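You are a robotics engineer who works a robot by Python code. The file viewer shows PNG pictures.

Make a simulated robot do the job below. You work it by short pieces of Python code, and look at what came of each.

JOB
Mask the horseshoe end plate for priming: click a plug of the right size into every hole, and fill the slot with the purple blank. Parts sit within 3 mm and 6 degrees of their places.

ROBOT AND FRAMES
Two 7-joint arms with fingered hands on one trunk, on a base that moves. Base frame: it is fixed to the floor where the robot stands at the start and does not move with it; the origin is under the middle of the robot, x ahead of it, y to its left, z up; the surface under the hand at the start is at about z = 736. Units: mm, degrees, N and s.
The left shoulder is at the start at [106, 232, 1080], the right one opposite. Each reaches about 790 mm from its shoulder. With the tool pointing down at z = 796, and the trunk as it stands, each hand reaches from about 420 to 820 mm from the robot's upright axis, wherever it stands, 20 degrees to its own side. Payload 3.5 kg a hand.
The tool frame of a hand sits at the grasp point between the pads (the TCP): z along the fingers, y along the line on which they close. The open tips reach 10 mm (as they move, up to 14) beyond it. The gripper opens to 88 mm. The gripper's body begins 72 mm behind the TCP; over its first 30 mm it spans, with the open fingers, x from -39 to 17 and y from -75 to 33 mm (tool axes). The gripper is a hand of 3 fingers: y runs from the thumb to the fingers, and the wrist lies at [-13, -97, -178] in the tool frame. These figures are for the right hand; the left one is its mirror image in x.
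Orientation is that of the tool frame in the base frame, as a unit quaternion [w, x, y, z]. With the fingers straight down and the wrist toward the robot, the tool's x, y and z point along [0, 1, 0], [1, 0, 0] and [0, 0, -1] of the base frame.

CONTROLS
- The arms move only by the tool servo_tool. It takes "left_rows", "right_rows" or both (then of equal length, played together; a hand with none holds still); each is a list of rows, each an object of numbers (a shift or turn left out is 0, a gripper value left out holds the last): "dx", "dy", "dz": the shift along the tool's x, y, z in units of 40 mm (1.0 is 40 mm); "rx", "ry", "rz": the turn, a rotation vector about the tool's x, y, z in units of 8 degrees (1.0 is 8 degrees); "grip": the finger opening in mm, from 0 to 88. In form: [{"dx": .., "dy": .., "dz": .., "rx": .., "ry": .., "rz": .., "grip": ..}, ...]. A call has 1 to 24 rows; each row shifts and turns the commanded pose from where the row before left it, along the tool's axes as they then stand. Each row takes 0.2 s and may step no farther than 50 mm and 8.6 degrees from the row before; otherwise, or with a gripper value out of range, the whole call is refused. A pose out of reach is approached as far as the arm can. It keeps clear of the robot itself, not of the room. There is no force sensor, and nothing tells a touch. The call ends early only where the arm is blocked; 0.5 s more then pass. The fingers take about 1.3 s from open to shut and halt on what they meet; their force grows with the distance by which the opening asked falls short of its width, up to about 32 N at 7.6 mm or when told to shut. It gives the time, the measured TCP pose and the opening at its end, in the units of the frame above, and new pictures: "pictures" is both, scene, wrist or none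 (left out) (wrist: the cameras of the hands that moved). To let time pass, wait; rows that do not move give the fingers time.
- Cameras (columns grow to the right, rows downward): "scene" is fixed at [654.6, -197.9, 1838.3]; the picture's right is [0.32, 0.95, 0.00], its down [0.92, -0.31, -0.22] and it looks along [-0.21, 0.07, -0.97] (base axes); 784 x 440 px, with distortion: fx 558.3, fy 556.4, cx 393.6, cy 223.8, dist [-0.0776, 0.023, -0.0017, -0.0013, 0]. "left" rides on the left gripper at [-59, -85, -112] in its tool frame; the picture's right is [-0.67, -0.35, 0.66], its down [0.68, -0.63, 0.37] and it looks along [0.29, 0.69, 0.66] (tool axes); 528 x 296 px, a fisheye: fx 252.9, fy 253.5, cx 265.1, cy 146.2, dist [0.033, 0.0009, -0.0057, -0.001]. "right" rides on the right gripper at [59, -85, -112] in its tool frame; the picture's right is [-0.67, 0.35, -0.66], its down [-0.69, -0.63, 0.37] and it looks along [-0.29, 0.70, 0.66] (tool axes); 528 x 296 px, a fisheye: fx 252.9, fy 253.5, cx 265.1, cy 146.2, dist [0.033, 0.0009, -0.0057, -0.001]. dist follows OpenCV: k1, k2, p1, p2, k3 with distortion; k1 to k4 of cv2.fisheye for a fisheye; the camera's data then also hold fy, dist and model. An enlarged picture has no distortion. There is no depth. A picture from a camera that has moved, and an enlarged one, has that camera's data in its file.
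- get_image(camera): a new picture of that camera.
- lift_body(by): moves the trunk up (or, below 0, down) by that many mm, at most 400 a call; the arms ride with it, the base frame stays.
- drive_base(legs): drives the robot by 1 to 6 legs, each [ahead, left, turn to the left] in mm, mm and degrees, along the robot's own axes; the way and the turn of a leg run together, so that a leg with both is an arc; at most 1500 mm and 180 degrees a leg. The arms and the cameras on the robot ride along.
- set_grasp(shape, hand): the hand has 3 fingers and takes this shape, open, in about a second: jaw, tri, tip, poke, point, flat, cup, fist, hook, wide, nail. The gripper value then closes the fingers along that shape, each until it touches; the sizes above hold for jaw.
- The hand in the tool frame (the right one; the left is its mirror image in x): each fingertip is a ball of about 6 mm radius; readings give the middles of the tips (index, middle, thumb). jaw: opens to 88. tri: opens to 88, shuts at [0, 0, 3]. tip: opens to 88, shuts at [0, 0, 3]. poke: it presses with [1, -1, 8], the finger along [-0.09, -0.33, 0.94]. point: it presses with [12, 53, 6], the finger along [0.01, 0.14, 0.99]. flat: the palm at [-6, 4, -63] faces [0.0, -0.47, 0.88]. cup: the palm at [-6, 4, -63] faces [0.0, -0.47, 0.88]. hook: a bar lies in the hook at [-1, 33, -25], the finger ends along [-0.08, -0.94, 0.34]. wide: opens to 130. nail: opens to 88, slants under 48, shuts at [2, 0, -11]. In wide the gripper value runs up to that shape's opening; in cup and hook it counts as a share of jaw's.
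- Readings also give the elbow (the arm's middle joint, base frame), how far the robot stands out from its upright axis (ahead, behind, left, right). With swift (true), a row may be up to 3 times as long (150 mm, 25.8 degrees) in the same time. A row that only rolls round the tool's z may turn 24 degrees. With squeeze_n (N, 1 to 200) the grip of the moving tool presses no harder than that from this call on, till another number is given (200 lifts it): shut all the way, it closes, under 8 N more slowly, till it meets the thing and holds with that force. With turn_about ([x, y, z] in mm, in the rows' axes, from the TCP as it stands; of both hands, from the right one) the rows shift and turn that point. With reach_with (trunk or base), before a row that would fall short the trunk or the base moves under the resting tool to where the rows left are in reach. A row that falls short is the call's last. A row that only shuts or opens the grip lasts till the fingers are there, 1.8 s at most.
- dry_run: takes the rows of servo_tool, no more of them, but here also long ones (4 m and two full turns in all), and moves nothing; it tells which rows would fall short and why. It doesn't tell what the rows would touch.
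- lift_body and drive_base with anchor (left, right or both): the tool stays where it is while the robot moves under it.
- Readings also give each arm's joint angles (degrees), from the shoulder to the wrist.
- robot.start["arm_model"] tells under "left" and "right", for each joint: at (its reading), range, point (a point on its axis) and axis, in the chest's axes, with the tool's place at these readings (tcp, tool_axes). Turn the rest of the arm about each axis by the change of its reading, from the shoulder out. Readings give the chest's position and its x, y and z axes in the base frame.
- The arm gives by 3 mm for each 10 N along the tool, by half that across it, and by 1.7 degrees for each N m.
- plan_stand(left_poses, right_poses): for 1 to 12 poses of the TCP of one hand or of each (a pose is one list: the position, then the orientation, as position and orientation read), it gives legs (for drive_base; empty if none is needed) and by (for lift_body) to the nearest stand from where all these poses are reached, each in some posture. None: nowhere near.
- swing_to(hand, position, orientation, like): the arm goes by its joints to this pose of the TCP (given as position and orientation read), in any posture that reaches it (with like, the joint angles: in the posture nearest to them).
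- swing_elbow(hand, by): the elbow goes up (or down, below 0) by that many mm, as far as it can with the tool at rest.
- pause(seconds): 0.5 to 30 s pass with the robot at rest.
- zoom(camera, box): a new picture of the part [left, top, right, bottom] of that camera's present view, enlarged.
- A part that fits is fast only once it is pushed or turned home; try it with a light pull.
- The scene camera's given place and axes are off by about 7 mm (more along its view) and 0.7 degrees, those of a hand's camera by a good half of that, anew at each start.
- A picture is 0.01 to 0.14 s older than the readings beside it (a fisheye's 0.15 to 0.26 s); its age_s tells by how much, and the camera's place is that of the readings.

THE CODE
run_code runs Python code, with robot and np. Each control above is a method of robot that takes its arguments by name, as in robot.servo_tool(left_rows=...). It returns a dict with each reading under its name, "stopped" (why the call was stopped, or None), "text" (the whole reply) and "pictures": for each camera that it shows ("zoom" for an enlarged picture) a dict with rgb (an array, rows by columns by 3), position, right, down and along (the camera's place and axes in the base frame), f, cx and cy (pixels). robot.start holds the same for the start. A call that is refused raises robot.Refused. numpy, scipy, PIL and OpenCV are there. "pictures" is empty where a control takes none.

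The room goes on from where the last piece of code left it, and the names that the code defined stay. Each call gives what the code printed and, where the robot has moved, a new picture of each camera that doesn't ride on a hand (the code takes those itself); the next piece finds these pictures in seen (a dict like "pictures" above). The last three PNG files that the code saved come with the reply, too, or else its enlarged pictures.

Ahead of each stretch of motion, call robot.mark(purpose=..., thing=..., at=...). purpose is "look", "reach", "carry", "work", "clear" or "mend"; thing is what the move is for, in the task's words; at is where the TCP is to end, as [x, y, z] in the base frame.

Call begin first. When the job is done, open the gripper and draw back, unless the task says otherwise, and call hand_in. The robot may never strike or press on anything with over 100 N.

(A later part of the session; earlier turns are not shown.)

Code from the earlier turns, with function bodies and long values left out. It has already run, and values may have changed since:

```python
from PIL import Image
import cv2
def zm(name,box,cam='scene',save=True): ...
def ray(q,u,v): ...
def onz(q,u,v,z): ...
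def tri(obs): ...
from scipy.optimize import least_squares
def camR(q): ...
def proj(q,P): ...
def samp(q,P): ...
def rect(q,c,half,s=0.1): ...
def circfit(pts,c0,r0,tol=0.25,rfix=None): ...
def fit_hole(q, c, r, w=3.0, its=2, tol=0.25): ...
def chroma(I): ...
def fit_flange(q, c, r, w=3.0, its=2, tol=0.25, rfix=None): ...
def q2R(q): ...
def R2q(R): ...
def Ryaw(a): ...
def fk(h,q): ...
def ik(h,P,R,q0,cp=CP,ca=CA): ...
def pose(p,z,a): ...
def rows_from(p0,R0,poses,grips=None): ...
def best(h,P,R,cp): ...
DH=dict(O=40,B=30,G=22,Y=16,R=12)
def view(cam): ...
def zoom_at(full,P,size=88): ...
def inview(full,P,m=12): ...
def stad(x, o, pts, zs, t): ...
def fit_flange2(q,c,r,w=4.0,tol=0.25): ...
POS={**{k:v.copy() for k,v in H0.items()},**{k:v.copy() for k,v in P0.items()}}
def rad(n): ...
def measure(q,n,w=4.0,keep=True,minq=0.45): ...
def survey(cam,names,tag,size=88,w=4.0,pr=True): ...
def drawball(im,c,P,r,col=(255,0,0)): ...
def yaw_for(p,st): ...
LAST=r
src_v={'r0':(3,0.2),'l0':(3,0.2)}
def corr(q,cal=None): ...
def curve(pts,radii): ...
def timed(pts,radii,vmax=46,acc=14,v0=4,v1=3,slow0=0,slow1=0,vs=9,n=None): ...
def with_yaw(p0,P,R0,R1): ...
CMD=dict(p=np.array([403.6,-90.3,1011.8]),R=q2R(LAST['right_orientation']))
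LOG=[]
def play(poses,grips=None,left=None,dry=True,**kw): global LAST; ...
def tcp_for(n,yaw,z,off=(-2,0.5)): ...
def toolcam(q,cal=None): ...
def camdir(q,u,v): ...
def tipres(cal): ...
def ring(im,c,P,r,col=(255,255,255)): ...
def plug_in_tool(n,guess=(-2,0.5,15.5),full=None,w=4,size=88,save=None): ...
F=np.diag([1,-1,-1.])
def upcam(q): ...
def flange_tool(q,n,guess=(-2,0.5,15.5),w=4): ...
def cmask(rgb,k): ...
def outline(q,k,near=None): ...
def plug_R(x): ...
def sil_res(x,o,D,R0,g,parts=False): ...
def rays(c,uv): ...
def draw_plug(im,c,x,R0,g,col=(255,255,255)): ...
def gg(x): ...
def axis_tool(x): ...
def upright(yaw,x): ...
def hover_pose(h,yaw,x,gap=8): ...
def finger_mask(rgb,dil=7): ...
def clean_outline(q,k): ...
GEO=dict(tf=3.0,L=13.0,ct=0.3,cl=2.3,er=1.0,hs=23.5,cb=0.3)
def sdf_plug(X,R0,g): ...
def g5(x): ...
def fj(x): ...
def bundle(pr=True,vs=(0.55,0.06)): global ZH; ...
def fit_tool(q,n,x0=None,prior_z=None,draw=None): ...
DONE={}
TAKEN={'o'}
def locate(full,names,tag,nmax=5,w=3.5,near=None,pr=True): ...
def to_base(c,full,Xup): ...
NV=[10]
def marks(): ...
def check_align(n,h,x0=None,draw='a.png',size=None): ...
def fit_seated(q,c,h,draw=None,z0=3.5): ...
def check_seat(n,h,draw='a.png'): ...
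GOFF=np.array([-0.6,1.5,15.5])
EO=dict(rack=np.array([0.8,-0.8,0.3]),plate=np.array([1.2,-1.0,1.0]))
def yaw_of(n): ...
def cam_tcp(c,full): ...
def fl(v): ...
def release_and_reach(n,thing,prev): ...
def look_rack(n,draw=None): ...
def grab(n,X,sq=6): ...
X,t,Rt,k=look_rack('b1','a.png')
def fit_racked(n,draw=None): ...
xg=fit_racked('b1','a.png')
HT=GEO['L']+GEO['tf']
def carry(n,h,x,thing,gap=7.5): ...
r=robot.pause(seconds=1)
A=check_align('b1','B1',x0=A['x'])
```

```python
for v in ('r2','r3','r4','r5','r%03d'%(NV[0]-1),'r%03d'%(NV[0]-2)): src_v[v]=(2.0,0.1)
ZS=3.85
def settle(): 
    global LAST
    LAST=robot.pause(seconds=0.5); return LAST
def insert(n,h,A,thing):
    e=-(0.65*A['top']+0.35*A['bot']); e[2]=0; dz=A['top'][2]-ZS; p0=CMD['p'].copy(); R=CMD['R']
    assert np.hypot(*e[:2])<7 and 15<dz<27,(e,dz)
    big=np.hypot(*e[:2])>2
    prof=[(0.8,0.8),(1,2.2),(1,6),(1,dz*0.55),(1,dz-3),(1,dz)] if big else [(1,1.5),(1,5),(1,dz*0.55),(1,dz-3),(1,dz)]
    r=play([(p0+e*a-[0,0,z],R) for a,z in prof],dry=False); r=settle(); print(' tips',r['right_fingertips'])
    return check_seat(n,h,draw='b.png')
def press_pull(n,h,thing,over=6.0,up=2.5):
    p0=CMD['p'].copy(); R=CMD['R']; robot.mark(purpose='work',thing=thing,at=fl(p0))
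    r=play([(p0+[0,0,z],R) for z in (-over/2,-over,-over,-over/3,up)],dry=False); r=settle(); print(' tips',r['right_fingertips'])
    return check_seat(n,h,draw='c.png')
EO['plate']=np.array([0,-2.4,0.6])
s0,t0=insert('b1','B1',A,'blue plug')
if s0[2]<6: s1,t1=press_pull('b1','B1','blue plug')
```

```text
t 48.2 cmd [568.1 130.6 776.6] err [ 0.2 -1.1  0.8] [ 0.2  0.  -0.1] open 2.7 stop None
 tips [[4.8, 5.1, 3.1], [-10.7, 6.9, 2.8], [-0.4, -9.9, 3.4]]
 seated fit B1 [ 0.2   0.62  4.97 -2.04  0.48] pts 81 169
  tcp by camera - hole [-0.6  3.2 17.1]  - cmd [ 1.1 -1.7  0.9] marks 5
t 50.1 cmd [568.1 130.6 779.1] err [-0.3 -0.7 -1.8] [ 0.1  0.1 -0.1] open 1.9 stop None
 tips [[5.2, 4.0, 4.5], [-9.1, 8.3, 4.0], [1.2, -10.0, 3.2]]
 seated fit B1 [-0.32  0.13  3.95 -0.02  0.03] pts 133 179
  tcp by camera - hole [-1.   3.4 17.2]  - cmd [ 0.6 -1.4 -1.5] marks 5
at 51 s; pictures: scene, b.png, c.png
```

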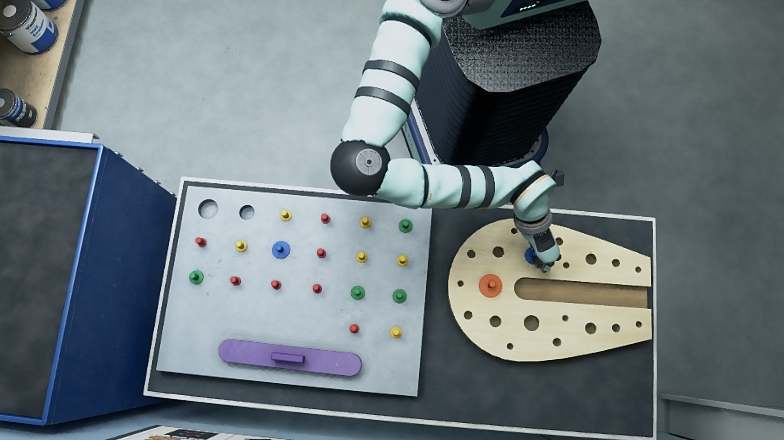

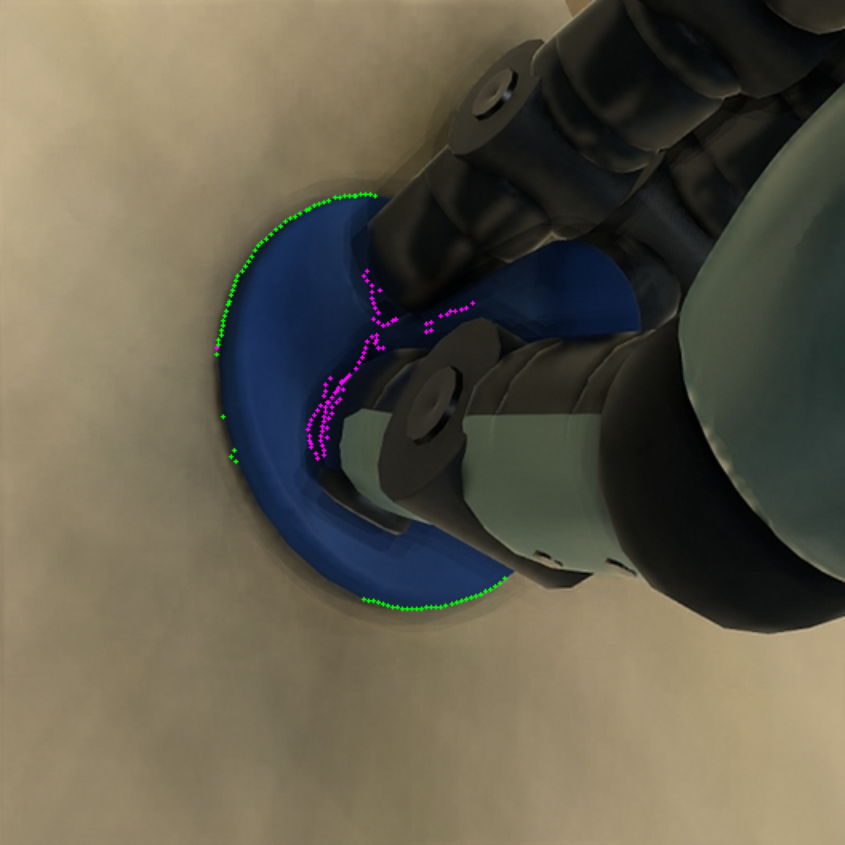

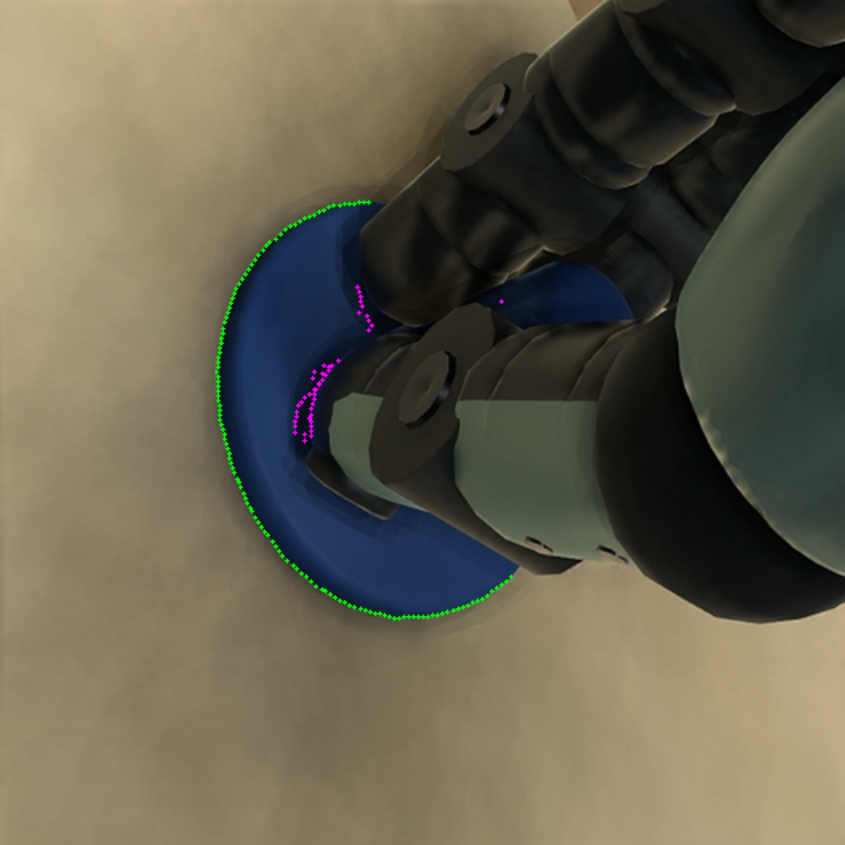

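```python
COL=dict(o='orange',b='blue',g='green',y='yellow',r='red')
def done(n,h):
    DONE[h]=n; POS[n[0]+'@'+h]=POS[h]+[0,0,3.3]; STATE['prev']=COL[n[0]]+' plug'
STATE={}
done('o','O'); done('b1','B1')
def look_rack(n,draw=None):
    full=view('right'); NV[0]+=1; c,k=locate(full,[m for m in marks() if m[0].islower() and '@' not in m],'r%03d'%NV[0],nmax=4)
    t,Rt=cam_tcp(c,full); X=Rt.T@(POS[n]+[0,0,0.6]-t); print(' flange in tool',X,'tcp-cmd',t-CMD['p'],'marks',k)
    if draw:
        q=zoom_at(full,POS[n]+[0,0,12],100); cq=dict(q); cq.update({a:c[a] for a in('position','right','down','along')}); im=q['rgb'].copy()
        ring(im,cq,POS[n]-[0,0,1],rad(n)); ring(im,cq,POS[n]+[0,0,23],6); Image.fromarray(im).save(draw)
    return X,t,Rt,k
GOFF=np.array([-0.5,1.3,14.5])
def pick(n,h):
    thing=COL[n[0]]+' plug'; STATE.update(n=n,h=h,thing=thing)
    release_and_reach(n,thing,STATE['prev']); settle()
    X,t,Rt,k=look_rack(n,'p1.png'); assert k>=1; EO['rack']=t-CMD['p']
    grab(n,X); xg=fit_racked(n,'p2.png'); STATE['xg']=xg; return xg
def bring():
    n,h,thing,xg=[STATE[k] for k in('n','h','thing','xg')]
    carry(n,h,xg,thing); settle(); A=check_align(n,h,x0=xg,draw='p3.png'); STATE['A']=A
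    EO['plate']=cam_tcp(A['c'],A['full'])[0]-CMD['p']; return A
def seat():
    n,h,thing,A=[STATE[k] for k in('n','h','thing','A')]
    s0,t0=insert(n,h,A,thing); assert s0[2]<7,'not in'
    s1,t1=press_pull(n,h,thing); lag=(t1-CMD['p'])[2]-EO['plate'][2]
    print(' >>> %s in %s: height %.2f, pull lag %.1f'%(n,h,s1[2],lag)); assert s1[2]<4.6 and lag<-0.9,'not fast?'
    done(n,h)
def sheet(names,out='sheet.png'):
    ims=[np.array(Image.open(a).convert('RGB').resize((520,520))) for a in names]
    while len(ims)%3: ims.append(ims[0]*0)
    Image.fromarray(np.vstack([np.hstack(ims[i:i+3]) for i in range(0,len(ims),3)])).save(out)
import os
def tidy(names):
    sheet(names)
    for a in names: os.replace(a,a+'.old')
xg=pick('b2','B2'); assert abs(xg[0]+0.7)<1.8
A=bring(); assert A['good']>60 and np.degrees(np.hypot(*A['ax'][:2]))<7
seat(); tidy(['p1.png','p2.png','p3.png','b.png','c.png'])
```

```text
t 51.9 cmd [568.1 130.6 779.1] err [ 1.1 -0.9 -0.4] [ 0.2  0.  -0.1] open 27.4 stop None
t 55.7 cmd [ 396.9 -342.2  796.4] err [-1.8 -0.9 -0.8] [0.  0.2 0.2] open 27.8 stop None
 located on ['b2', 'r5', 'r3', 'r2'] [ 0.46  1.63  0.49 -0.02  0.03 -0.02] max res 2.3
 flange in tool [ 1.8  5.  36.6] tcp-cmd [-0.9 -1.6 -0.8] marks 4
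t 59.4 cmd [ 401.3 -342.1  774.3] err [ 0.1 -1.9  0.7] [0.  0.2 0.2] open 5.4 stop None
 tips [[4.2, 6.8, 2.6], [-8.7, 6.1, 2.8], [-0.2, -10.8, 1.8]]
 gripped [ -0.7  -0.3 -14.6  -1.9   0.3] pts 144 217
t 64.3 cmd [691.4  77.2 798.2] err [-0.8 -0.1  0.3] [-0.2  0.1 -0.2] open 4.5 stop None
 tips [[4.7, 5.8, 3.2], [-9.5, 5.9, 4.0], [-0.2, -10.8, 1.8]] [86.3, 57.9, -79.7, 89.7, 71.4, -62.1, 77.5]
 located on ['Y4', 'R4', 'G4', 'R3', 'Y6'] [ 0.08 -1.24  1.04  0.05  0.    0.05] max res 1.8
 plug in tool [ -0.9  -0.4 -15.4  -0.3  -2.3] pts 126 148 | bottom-hole [0.1 2.3 6. ] flange-hole [ 0.2  1.7 22.3] tilt [ 0.  -2.1]
t 66.3 cmd [691.3  75.3 779.7] err [-0.5 -0.8 -0.3] [-0.2  0.1 -0.2] open 5.0 stop None
 tips [[5.7, 5.9, 3.5], [-9.5, 6.0, 3.0], [-0.2, -10.8, 1.8]]
 seated fit B2 [ 0.31 -0.48  5.12  3.13  1.21] pts 92 184
  tcp by camera - hole [ 0.2 -0.1 19.4]  - cmd [ 0.7 -1.2  0.1] marks 3
t 68.0 cmd [691.3  75.3 782.2] err [-0.6  0.1 -3.7] [-0.1  0.2 -0. ] open 6.6 stop None
 tips [[5.7, 5.9, 3.5], [-9.0, 5.5, 3.7], [-0.2, -10.8, 1.8]]
 seated fit B2 [-0.28  0.17  3.93  0.17 -0.17] pts 140 169
  tcp by camera - hole [-0.4  0.8 18.6]  - cmd [ 0.1 -0.3 -3.2] marks 4
 >>> b2 in B2: height 3.93, pull lag -3.1
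at 68 s; pictures: scene, sheet.png
```

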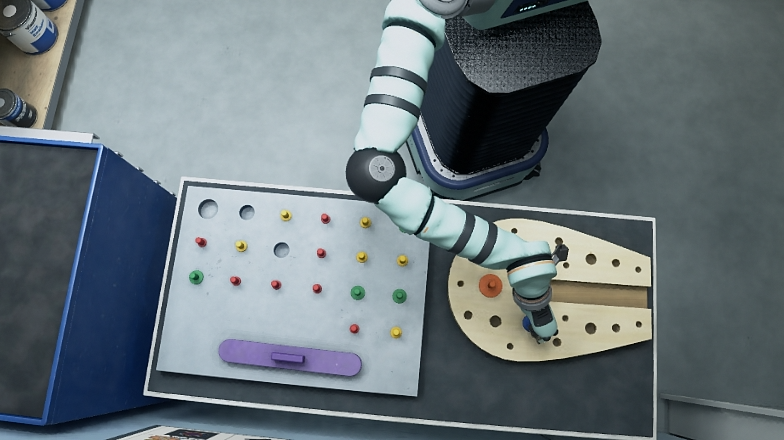

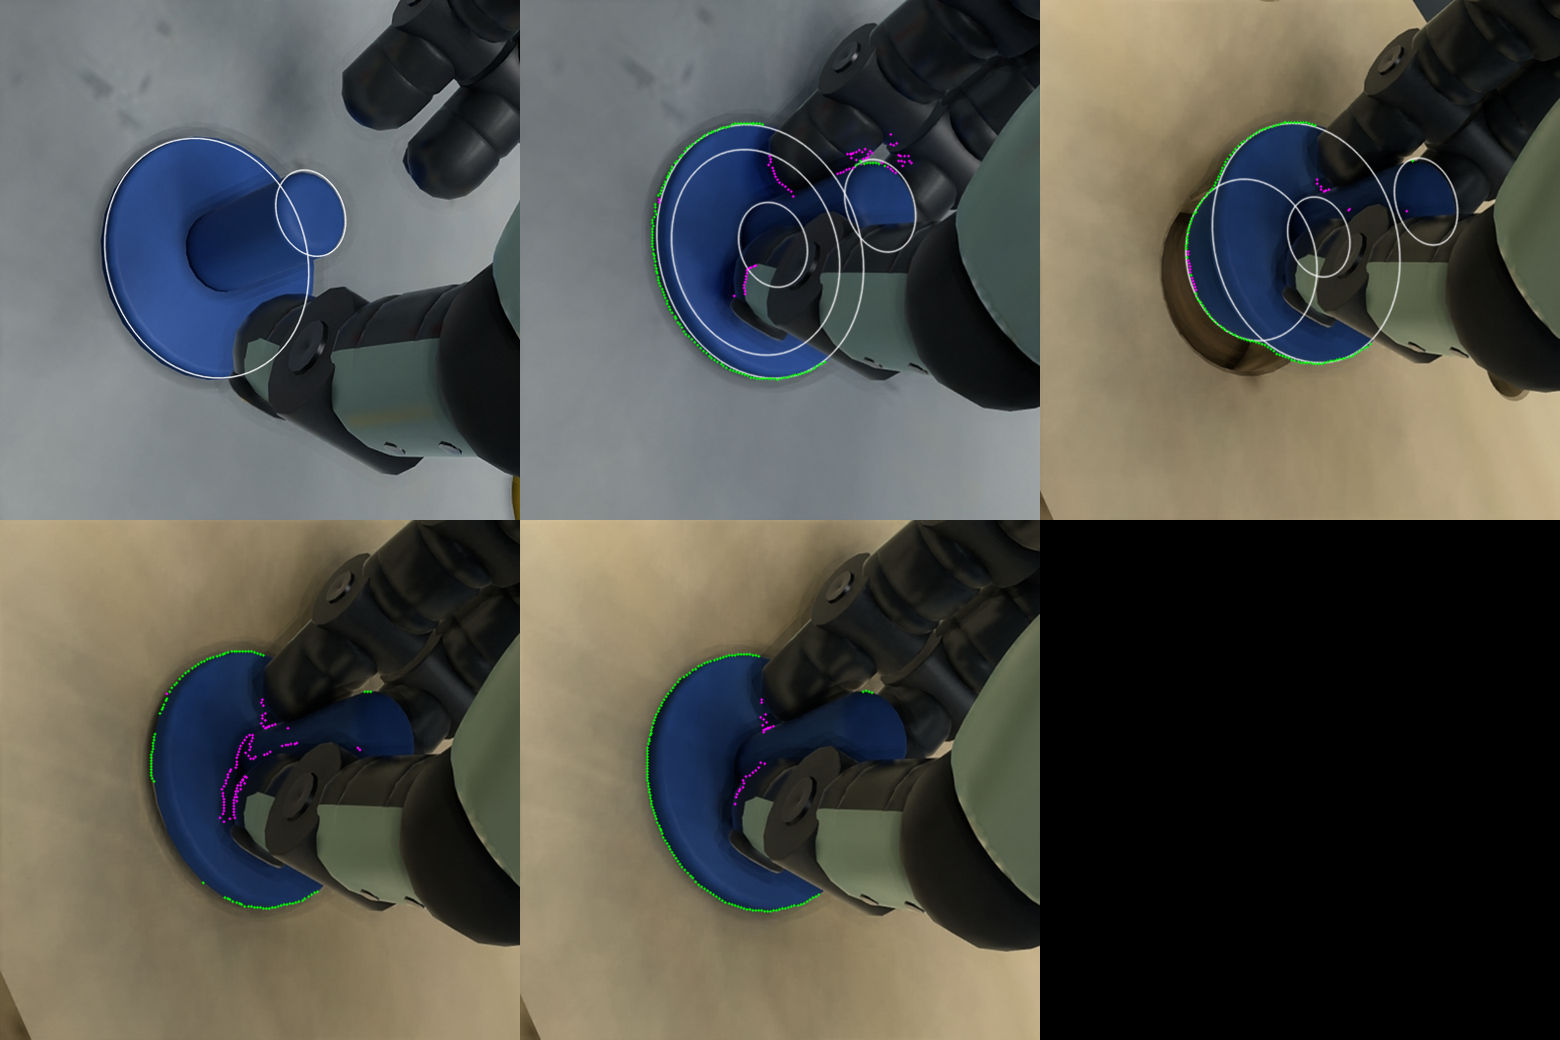

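```python
EO['rack']=np.array([0,-1.5,0.]);EO['plate']=np.array([0.3,-1.0,0.2])
def pick(n,h):
    thing=COL[n[0]]+' plug'; STATE.update(n=n,h=h,thing=thing)
    release_and_reach(n,thing,STATE['prev']); settle()
    X,t,Rt,k=look_rack(n,'p1.png'); assert k>=1; EO['rack']=0.6*EO['rack']+0.4*(t-CMD['p'])
    grab(n,X); xg=fit_racked(n,'p2.png'); STATE['xg']=xg; return xg
def bring():
    n,h,thing,xg=[STATE[k] for k in('n','h','thing','xg')]
    x0=np.r_[xg[:3],0,0]; carry(n,h,x0,thing); settle(); A=check_align(n,h,x0=x0,draw='p3.png'); STATE['A']=A
    STATE['free']=cam_tcp(A['c'],A['full'])[0]-CMD['p']; EO['plate']=0.6*EO['plate']+0.4*STATE['free']; return A
def seat():
    n,h,thing,A=[STATE[k] for k in('n','h','thing','A')]
    s0,t0=insert(n,h,A,thing); assert s0[2]<7,'not in'
    s1,t1=press_pull(n,h,thing); lag=(t1-CMD['p'])[2]-STATE['free'][2]
    print(' >>> %s in %s: height %.2f, pull lag %.1f'%(n,h,s1[2],lag)); assert s1[2]<4.6 and lag<-0.9,'not fast?'
    done(n,h)
xg=pick('g4','G2'); assert abs(xg[0]+0.7)<1.8
A=bring(); tidy(['p1.png','p2.png','p3.png'])
```

```text
t 69.8 cmd [691.3  75.3 782.2] err [-0.2 -0.3 -0.1] [-0.2  0.2 -0.1] open 27.2 stop None
t 75.6 cmd [ 401.3 -516.4  797.9] err [ 2.8 -1.7  0.6] [-0.2  0.2  0.4] open 27.5 stop None
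 located on ['g4', 'r6', 'y6', 'r5'] [ 1.19  0.36  1.36  0.04  0.05 -0.09] max res 1.9
 flange in tool [-2.  -1.3 38.7] tcp-cmd [ 3.1 -1.7 -0.2] marks 4
t 78.4 cmd [ 398.2 -516.2  773.7] err [ 1.4 -3.   1.4] [-0.2  0.2  0.4] open 6.9 stop None
 tips [[5.2, 9.9, 3.9], [-8.7, 6.4, 3.6], [-0.3, -11.6, 1.4]]
 gripped [  1.3  -1.1 -14.9   0.5   0.2] pts 101 149
Traceback (most recent call last):
  File "code45", line 18, in <module>
    xg=pick('g4','G2'); assert abs(xg[0]+0.7)<1.8
                               ^^^^^^^^^^^^^^^^^^
AssertionError
at 78 s; pictures: scene, p1.png, p2.png
```

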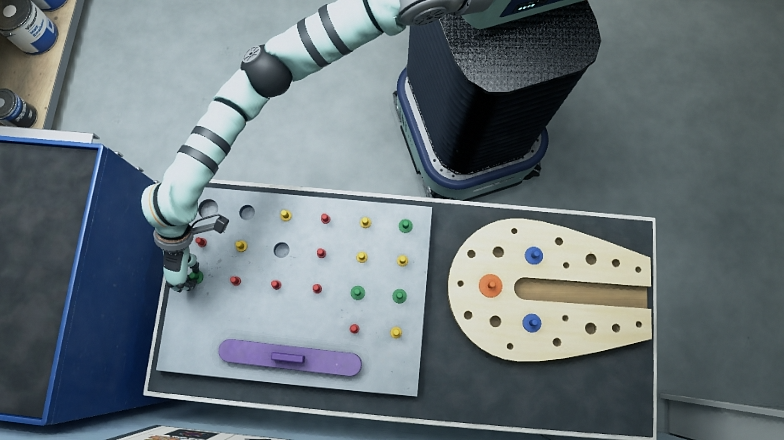

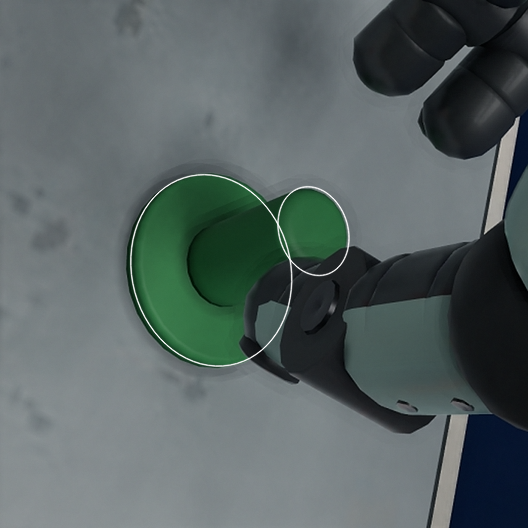

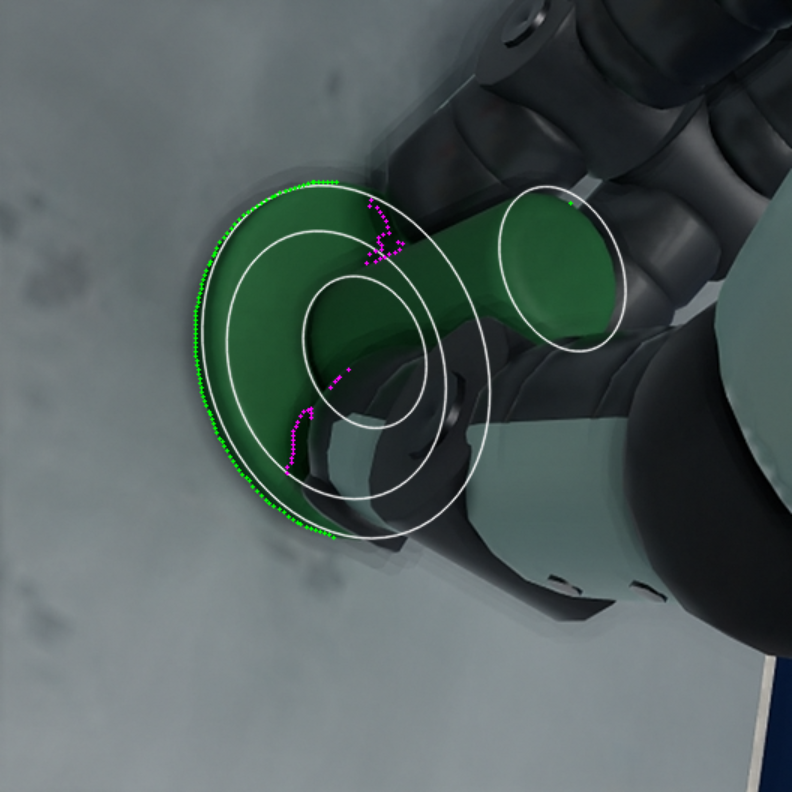

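```python
A=bring()
```

```text
t 83.4 cmd [664.9   8.4 798.8] err [-0.6  0.1 -1.7] [ 0.1 -0.1 -0.2] open 3.9 stop None
 tips [[5.7, 9.1, 3.8], [-10.0, 4.9, 2.8], [0.0, -9.6, 2.3]] [50.4, 48.2, -25.6, 95.7, 64.0, -90.0, 62.7]
 located on ['Y2', 'R2', 'o@O', 'b@B2', 'Y4'] [ 0.64 -0.42  0.86  0.03 -0.01 -0.  ] max res 1.2
 plug in tool [  1.   -1.2 -14.1   1.4   2.6] pts 116 158 | bottom-hole [ 0.3 -0.6  5.8] flange-hole [ 0.6  0.1 22.1] tilt [1.3 2.5]
at 84 s; pictures: scene, p3.png
```

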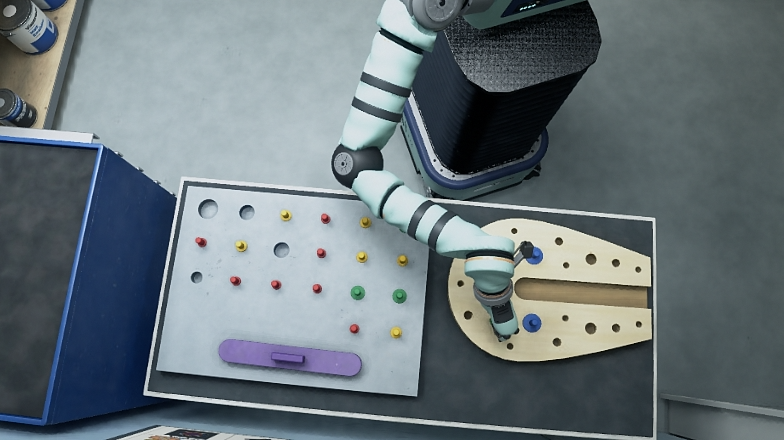

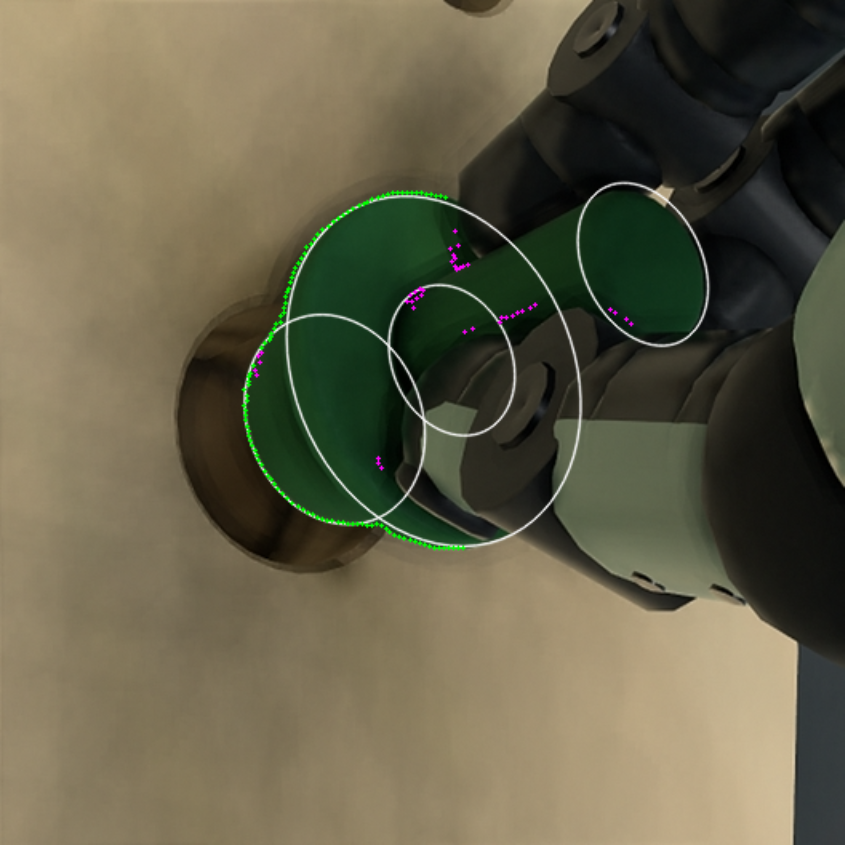

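```python
seat()
EM=np.array([0.5,-1.3,0.])
def pick(n,h):
    thing=COL[n[0]]+' plug'; STATE.update(n=n,h=h,thing=thing)
    release_and_reach(n,thing,STATE['prev']); settle()
    X,t,Rt,k=look_rack(n,'p1.png'); assert k>=1; e=t-CMD['p']; EO['rack']=0.75*EO['rack']+0.25*e
    X=X+CMD['R'].T@(0.35*(e-EM)*[1,1,0])
    grab(n,X); xg=fit_racked(n,'p2.png'); STATE['xg']=xg; return xg
def cycle(n,h):
    print('=====',n,h)
    xg=pick(n,h); assert -2.6<xg[0]<1.8 and abs(xg[2]+14.5)<3 and LAST['right_opening']>0.8,'grasp off'
    A=bring(); assert A['good']>50 and A['k']>=2 and np.degrees(np.hypot(*A['ax'][:2]))<7 and abs(A['x'][2]-xg[2])<2,'hang off'
    seat(); sheet(['p1.png','p2.png','p3.png','b.png','c.png'],'sheet_%s.png'%n)
    for a in ['p1.png','p2.png','p3.png','b.png','c.png']: os.replace(a,a+'.old')
cycle('g3','G1')
```

```text
t 85.3 cmd [664.4   8.5 780.6] err [ 0.3 -0.6  0.1] [ 0.1 -0.1 -0.2] open 4.6 stop None
 tips [[5.7, 9.1, 3.8], [-10.0, 4.9, 2.8], [0.0, -9.6, 2.3]]
 seated fit G2 [ 0.    0.38  5.97 -1.69  2.62] pts 68 137
  tcp by camera - hole [-0.9 -1.1 19.5]  - cmd [ 1.  -0.8 -0.7] marks 5
t 87.0 cmd [664.4   8.5 783.1] err [ 0.  -1.  -2.3] [ 0.1  0.1 -0.2] open 5.0 stop None
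 tips [[4.4, 8.9, 3.7], [-10.0, 4.9, 2.8], [0.0, -9.6, 2.3]]
 seated fit G2 [-0.22  0.18  3.99  0.09 -0.28] pts 123 197
  tcp by camera - hole [-1.4 -1.4 20.5]  - cmd [ 0.5 -1.2 -2.2] marks 5
 >>> g4 in G2: height 3.99, pull lag 0.0
Traceback (most recent call last):
  File "code47", line 2, in <module>
    seat()
    ~~~~^^
  File "code45", line 16, in seat
    print(' >>> %s in %s: height %.2f, pull lag %.1f'%(n,h,s1[2],lag)); assert s1[2]<4.6 and lag<-0.9,'not fast?'
                                                                               ^^^^^^^^^^^^^^^^^^^^^^
AssertionError: not fast?
at 88 s; pictures: scene, b.png, c.png
```

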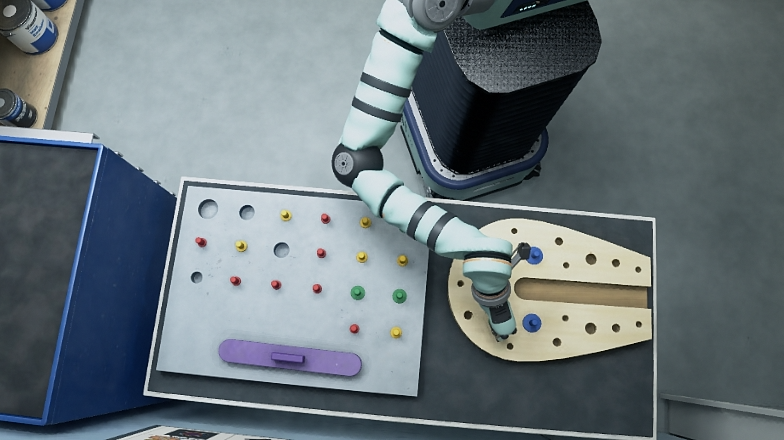

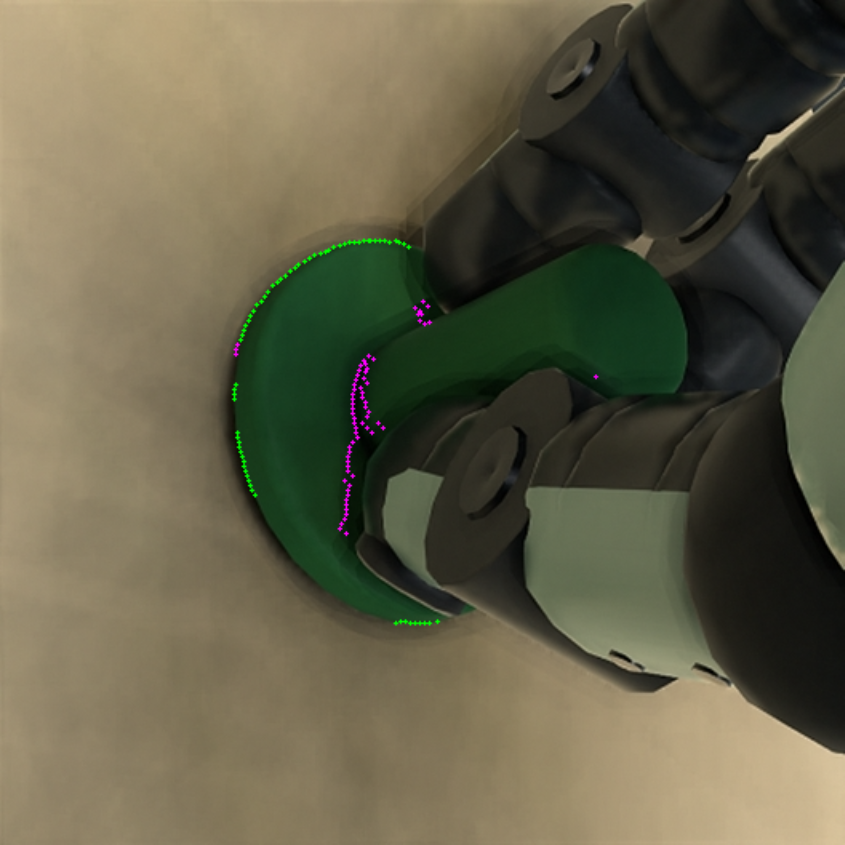

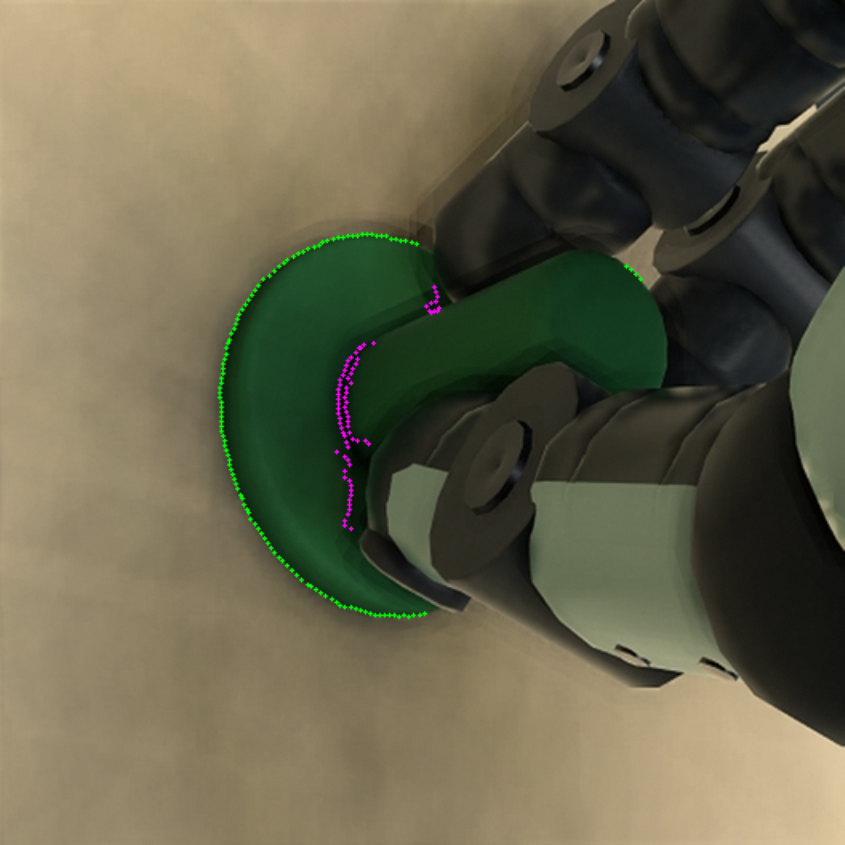

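```python
done('g4','G2')
EM=np.array([0.5,-1.3,0.]); EO['plate']=np.array([0.3,-0.9,-0.3])
def seat():
    n,h,thing,A=[STATE[k] for k in('n','h','thing','A')]
    A=dict(A); adj=-0.35*(STATE['free']-EM); adj[2]=-0.6*STATE['free'][2]; A['top']=A['top']+adj; A['bot']=A['bot']+adj
    s0,t0=insert(n,h,A,thing); assert s0[2]<7.5,'not in'
    s1,t1=press_pull(n,h,thing,over=6+max(0,min(s0[2]-5,2))); lag=(t1-CMD['p'])[2]
    print(' >>> %s in %s: height %.2f, pull lag %.1f'%(n,h,s1[2],lag)); assert s1[2]<4.6 and lag<-0.9 and LAST['right_opening']>0.8,'not fast?'
    done(n,h)
def pick(n,h):
    thing=COL[n[0]]+' plug'; STATE.update(n=n,h=h,thing=thing)
    release_and_reach(n,thing,STATE['prev']); settle()
    X,t,Rt,k=look_rack(n,'p1.png'); assert k>=1; e=t-CMD['p']; EO['rack']=0.75*EO['rack']+0.25*e
    X=X+CMD['R'].T@(0.35*(e-EM)*[1,1,0])
    grab(n,X); xg=fit_racked(n,'p2.png'); STATE['xg']=xg; return xg
def finish(n):
    seat(); sheet(['p1.png','p2.png','p3.png','b.png','c.png'],'sheet_%s.png'%n)
    for a in ['p1.png','p2.png','p3.png','b.png','c.png']: os.replace(a,a+'.old')
def cycle(n,h):
    print('=====',n,h)
    xg=pick(n,h); assert -2.6<xg[0]<1.8 and abs(xg[2]+14.5)<3 and LAST['right_opening']>0.8,'grasp off'
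    A=bring(); assert A['good']>50 and A['k']>=2 and np.degrees(np.hypot(*A['ax'][:2]))<7 and abs(A['x'][2]-xg[2])<2,'hang off'
    finish(n)
cycle('g3','G1')
```

```text
===== g3 G1
t 89.0 cmd [664.4   8.5 783.1] err [-0.4 -1.6  0.3] [ 0.1 -0.1 -0.2] open 28.0 stop None
t 92.0 cmd [ 527.5 -223.3  797.9] err [ 0.6 -0.2  2.3] [-0.2 -0.1  0.2] open 28.7 stop None
 located on ['g3', 'g2', 'r4', 'y2'] [ 0.46  0.71  0.69 -0.02  0.03 -0.01] max res 1.0
 flange in tool [-0.6  0.8 39.4] tcp-cmd [ 1.7 -1.5  0.4] marks 4
t 95.2 cmd [ 527.4 -223.3  773. ] err [2.2 0.1 2.4] [-0.2 -0.1  0.3] open 4.2 stop None
 tips [[5.2, 7.5, 3.3], [-10.7, 6.4, 2.8], [-0.4, -11.0, 2.1]]
 gripped [ -0.9   1.1 -14.1  -0.1   0. ] pts 66 156
t 98.4 cmd [541.4  63.7 798.6] err [-1.2  1.  -0.5] [-0.1  0.1  0.3] open 5.1 stop None
 tips [[5.2, 7.5, 3.3], [-9.9, 6.1, 4.6], [-0.4, -11.0, 2.1]] [41.2, 54.1, -30.1, 125.6, 66.1, -102.7, 84.1]
 located on ['R1', 'Y1', 'b@B1', 'Y3', 'R3'] [-0.8   1.16 -0.61 -0.   -0.05 -0.03] max res 1.7
 plug in tool [ -0.8  -0.1 -13.3   1.7  -1.7] pts 112 179 | bottom-hole [0.7 1.1 7.8] flange-hole [ 1.3  0.7 24.1] tilt [ 2.1 -1.4]
t 100.1 cmd [540.3  63.2 777.9] err [-1.6  0.1  1.8] [-0.2  0.2  0.1] open 4.6 stop None
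 tips [[5.2, 7.5, 3.3], [-9.9, 6.1, 4.6], [-0.3, -11.6, 3.8]]
 seated fit G1 [0.05 0.08 4.92 0.32 1.02] pts 58 137
  tcp by camera - hole [ 0.   1.  17.8]  - cmd [ 0.4 -0.3  0.3] marks 5
t 102.1 cmd [540.3  63.2 780.4] err [-0.7  0.8 -1.8] [-0.1  0.2  0.1] open 3.7 stop None
 tips [[5.7, 7.2, 2.8], [-9.9, 6.1, 4.6], [1.0, -11.7, 1.6]]
 seated fit G1 [-0.26  0.13  3.94  0.29  0.03] pts 102 164
  tcp by camera - hole [-0.8  1.  17.6]  - cmd [-0.4 -0.3 -2.4] marks 5
 >>> g3 in G1: height 3.94, pull lag -2.4
at 103 s; pictures: scene, sheet_g3.png
```

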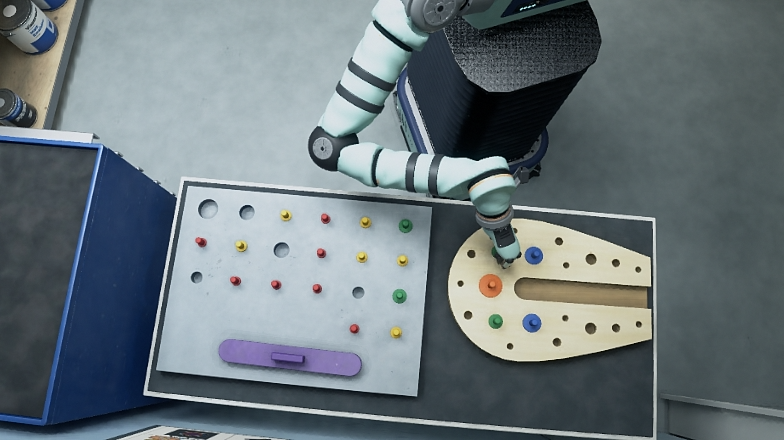

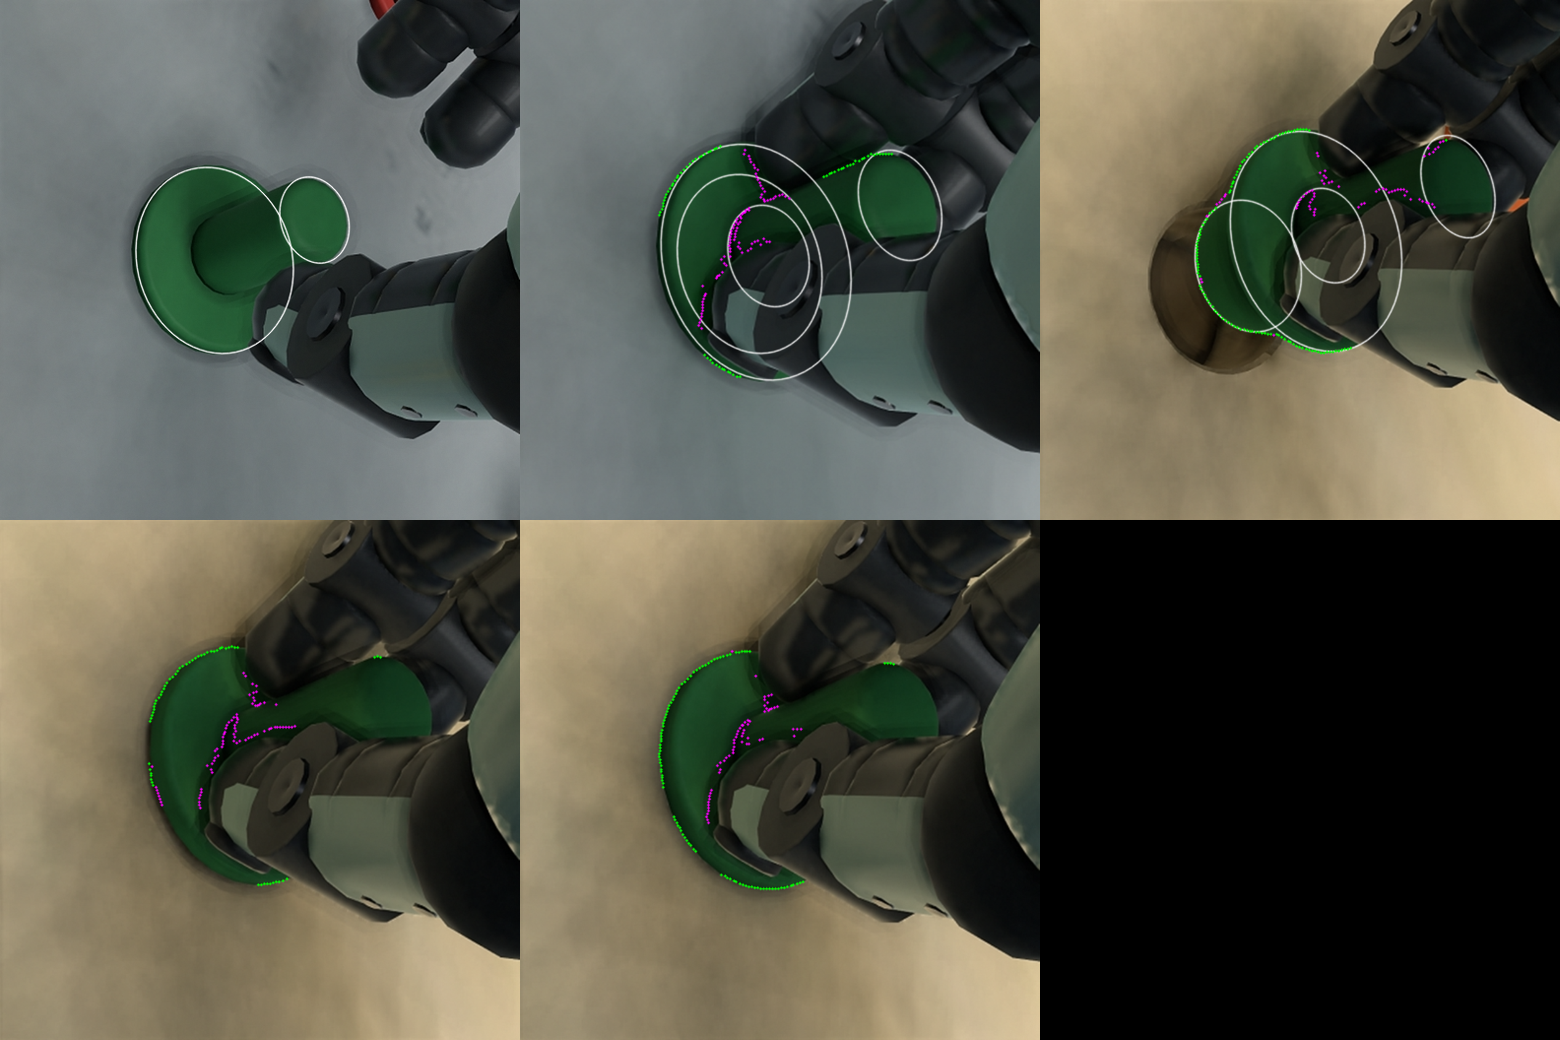

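```python
def seg_dist(o,D,a,b):
    ts=np.linspace(0,1,14)[:,None]; Pp=a+(b-a)*ts-o; al=D@Pp.T
    return np.sqrt(np.maximum((Pp**2).sum(1)[None]-al**2,0)).min(1)
def clean_outline(q,k):
    uv,bg=outline(q,k); m=finger_mask(q['rgb']); i=np.round(uv).astype(int); bad=m[i[:,1],i[:,0]]
    if q['cam']!='right': return uv[~bad],m
    c=toolcam(q); D=rays(c,uv); o=c['position']; tp=np.array(LAST['right_fingertips'])
    d=np.min([seg_dist(o,D,tp[0],tp[0]+[2,16,-36]),seg_dist(o,D,tp[1],tp[1]+[-2,16,-36]),seg_dist(o,D,tp[2],tp[2]+[0,-18,-36])],0)
    dt=seg_dist(o,D,tp[2]+[0,1.5,-1],tp[2]+[0,-18,-36])
    return uv[~(bad&(d<9.5))&(dt>5)],m
cycle('g2','G4'); cycle('g1','G3')
```

```text
===== g2 G4
t 104.1 cmd [540.3  63.2 780.4] err [-0.1 -0.4 -0.5] [-0.2  0.2  0.1] open 25.9 stop None
t 106.3 cmd [ 559.  -148.5  797.8] err [0.8 1.1 1.3] [-0.1  0.1  0.2] open 25.9 stop None
 located on ['g2'] [ 0.52  0.02  0.22  0.    0.02 -0.  ] max res 0.7
 flange in tool [-2.5  2.4 40.4] tcp-cmd [0.8 0.7 1.5] marks 1
t 109.2 cmd [ 559.8 -150.   771.9] err [0.6 1.3 0.8] [-0.2  0.1  0.2] open 3.0 stop None
 tips [[6.3, 6.4, 3.7], [-10.2, 5.9, 2.6], [-0.4, -10.8, 2.3]]
 gripped [ -0.6   0.2 -13.8   0.7  -0.6] pts 108 212
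t 113.3 cmd [738.4 181.  798.5] err [-0.1 -2.7 -1.5] [ 0.2  0.1 -0. ] open 2.3 stop None
 tips [[6.3, 6.4, 3.7], [-9.5, 7.5, 4.2], [0.3, -9.9, 2.9]] [72.2, 26.3, -38.2, 67.1, 58.0, -82.0, 55.6]
 located on ['Y6', 'R4', 'Y4', 'R6', 'G3'] [-0.27  0.58  0.68  0.06 -0.03 -0.06] max res 1.0
 plug in tool [ -1.   -0.8 -13.4   2.5   0.4] pts 116 166 | bottom-hole [ 1.7 -2.2  6.9] flange-hole [ 2.5 -2.  23.2] tilt [2.6 0.7]
t 115.4 cmd [736.6 182.7 778.2] err [-0.  -2.4  2. ] [ 0.1  0.1 -0. ] open 2.3 stop None
 tips [[6.3, 6.4, 3.7], [-9.5, 7.5, 4.2], [0.3, -9.9, 2.9]]
 seated fit G4 [0.06 0.04 4.04 3.21 5.28] pts 78 183
  tcp by camera - hole [-1.1  1.  18.1]  - cmd [ 0.9 -1.9  0.2] marks 5
t 117.3 cmd [736.6 182.7 780.7] err [-1.2 -0.9 -2.1] [ 0.1  0.2 -0. ] open 1.3 stop None
 tips [[5.1, 5.9, 3.9], [-9.0, 7.3, 3.0], [0.9, -10.4, 3.1]]
 seated fit G4 [-0.13 -0.08  3.58  4.85  0.54] pts 66 163
  tcp by camera - hole [-1.3  1.9 17.5]  - cmd [ 0.6 -1.  -2.8] marks 5
 >>> g2 in G4: height 3.58, pull lag -2.8
===== g1 G3
t 119.3 cmd [736.6 182.7 780.7] err [-1.1 -0.7 -0.3] [ 0.1  0.1 -0. ] open 24.7 stop None
t 122.7 cmd [429.8 -93.4 797.4] err [ 0.5 -3.8  1.5] [-0.  -0.2  0.2] open 24.8 stop None
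 located on ['g1', 'y3'] [ 0.56  0.09  0.66  0.01  0.02 -0.  ] max res 0.9
 flange in tool [ 1.1  1.5 38.5] tcp-cmd [ 0.6 -2.5  0. ] marks 2
t 126.2 cmd [430.4 -92.3 773.4] err [ 0.1 -3.   0.5] [-0.  -0.2  0.2] open 1.7 stop None
 tips [[6.4, 9.4, 3.2], [-9.1, 6.6, 3.4], [-0.2, -9.4, 2.9]]
 gripped [  0.4  -2.8 -13.8   1.6  -0.9] pts 71 215
t 130.4 cmd [609.3 233.1 798.9] err [-0.2 -2.3 -0.2] [-0.1  0.1  0. ] open 1.1 stop None
 tips [[6.4, 9.4, 3.2], [-8.6, 5.4, 2.9], [-0.5, -7.7, 2.0]] [63.4, 30.4, -44.9, 101.0, 61.2, -100.7, 79.3]
 located on ['Y5', 'R3', 'R5', 'R6'] [ 0.19  0.52  0.45  0.06  0.01 -0.01] max res 0.9
 plug in tool [ -0.2  -2.6 -13.5   0.9   2.8] pts 105 205 | bottom-hole [-0.2 -1.2  8.5] flange-hole [-0.2 -0.4 24.7] tilt [0.2 2.9]
t 132.1 cmd [609.7 233.8 777.8] err [-0.6 -1.3  1.1] [-0.  0.  0.] open 1.1 stop None
 tips [[6.4, 9.4, 3.2], [-8.6, 5.4, 2.9], [-0.5, -7.7, 2.0]]
 seated fit G3 [ 1.03 -0.23  2.01  3.21  0.39] pts 103 213
  tcp by camera - hole [-2.8 -0.7 17.3]  - cmd [ 0.4 -1.7 -0.1] marks 4
t 134.0 cmd [609.7 233.8 780.3] err [-0.7 -1.8 -1.8] [0.  0.3 0.2] open 1.9 stop None
 tips [[5.0, 9.3, 3.7], [-8.6, 5.4, 2.9], [-0.6, -8.8, 2.8]]
 seated fit G3 [ 0.09 -0.07  3.31  3.31  0.66] pts 93 192
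  tcp by camera - hole [-2.7 -1.  17.5]  - cmd [ 0.5 -1.9 -2.4] marks 4
 >>> g1 in G3: height 3.31, pull lag -2.4
at 134 s; pictures: scene, sheet_g2.png, sheet_g1.png
```

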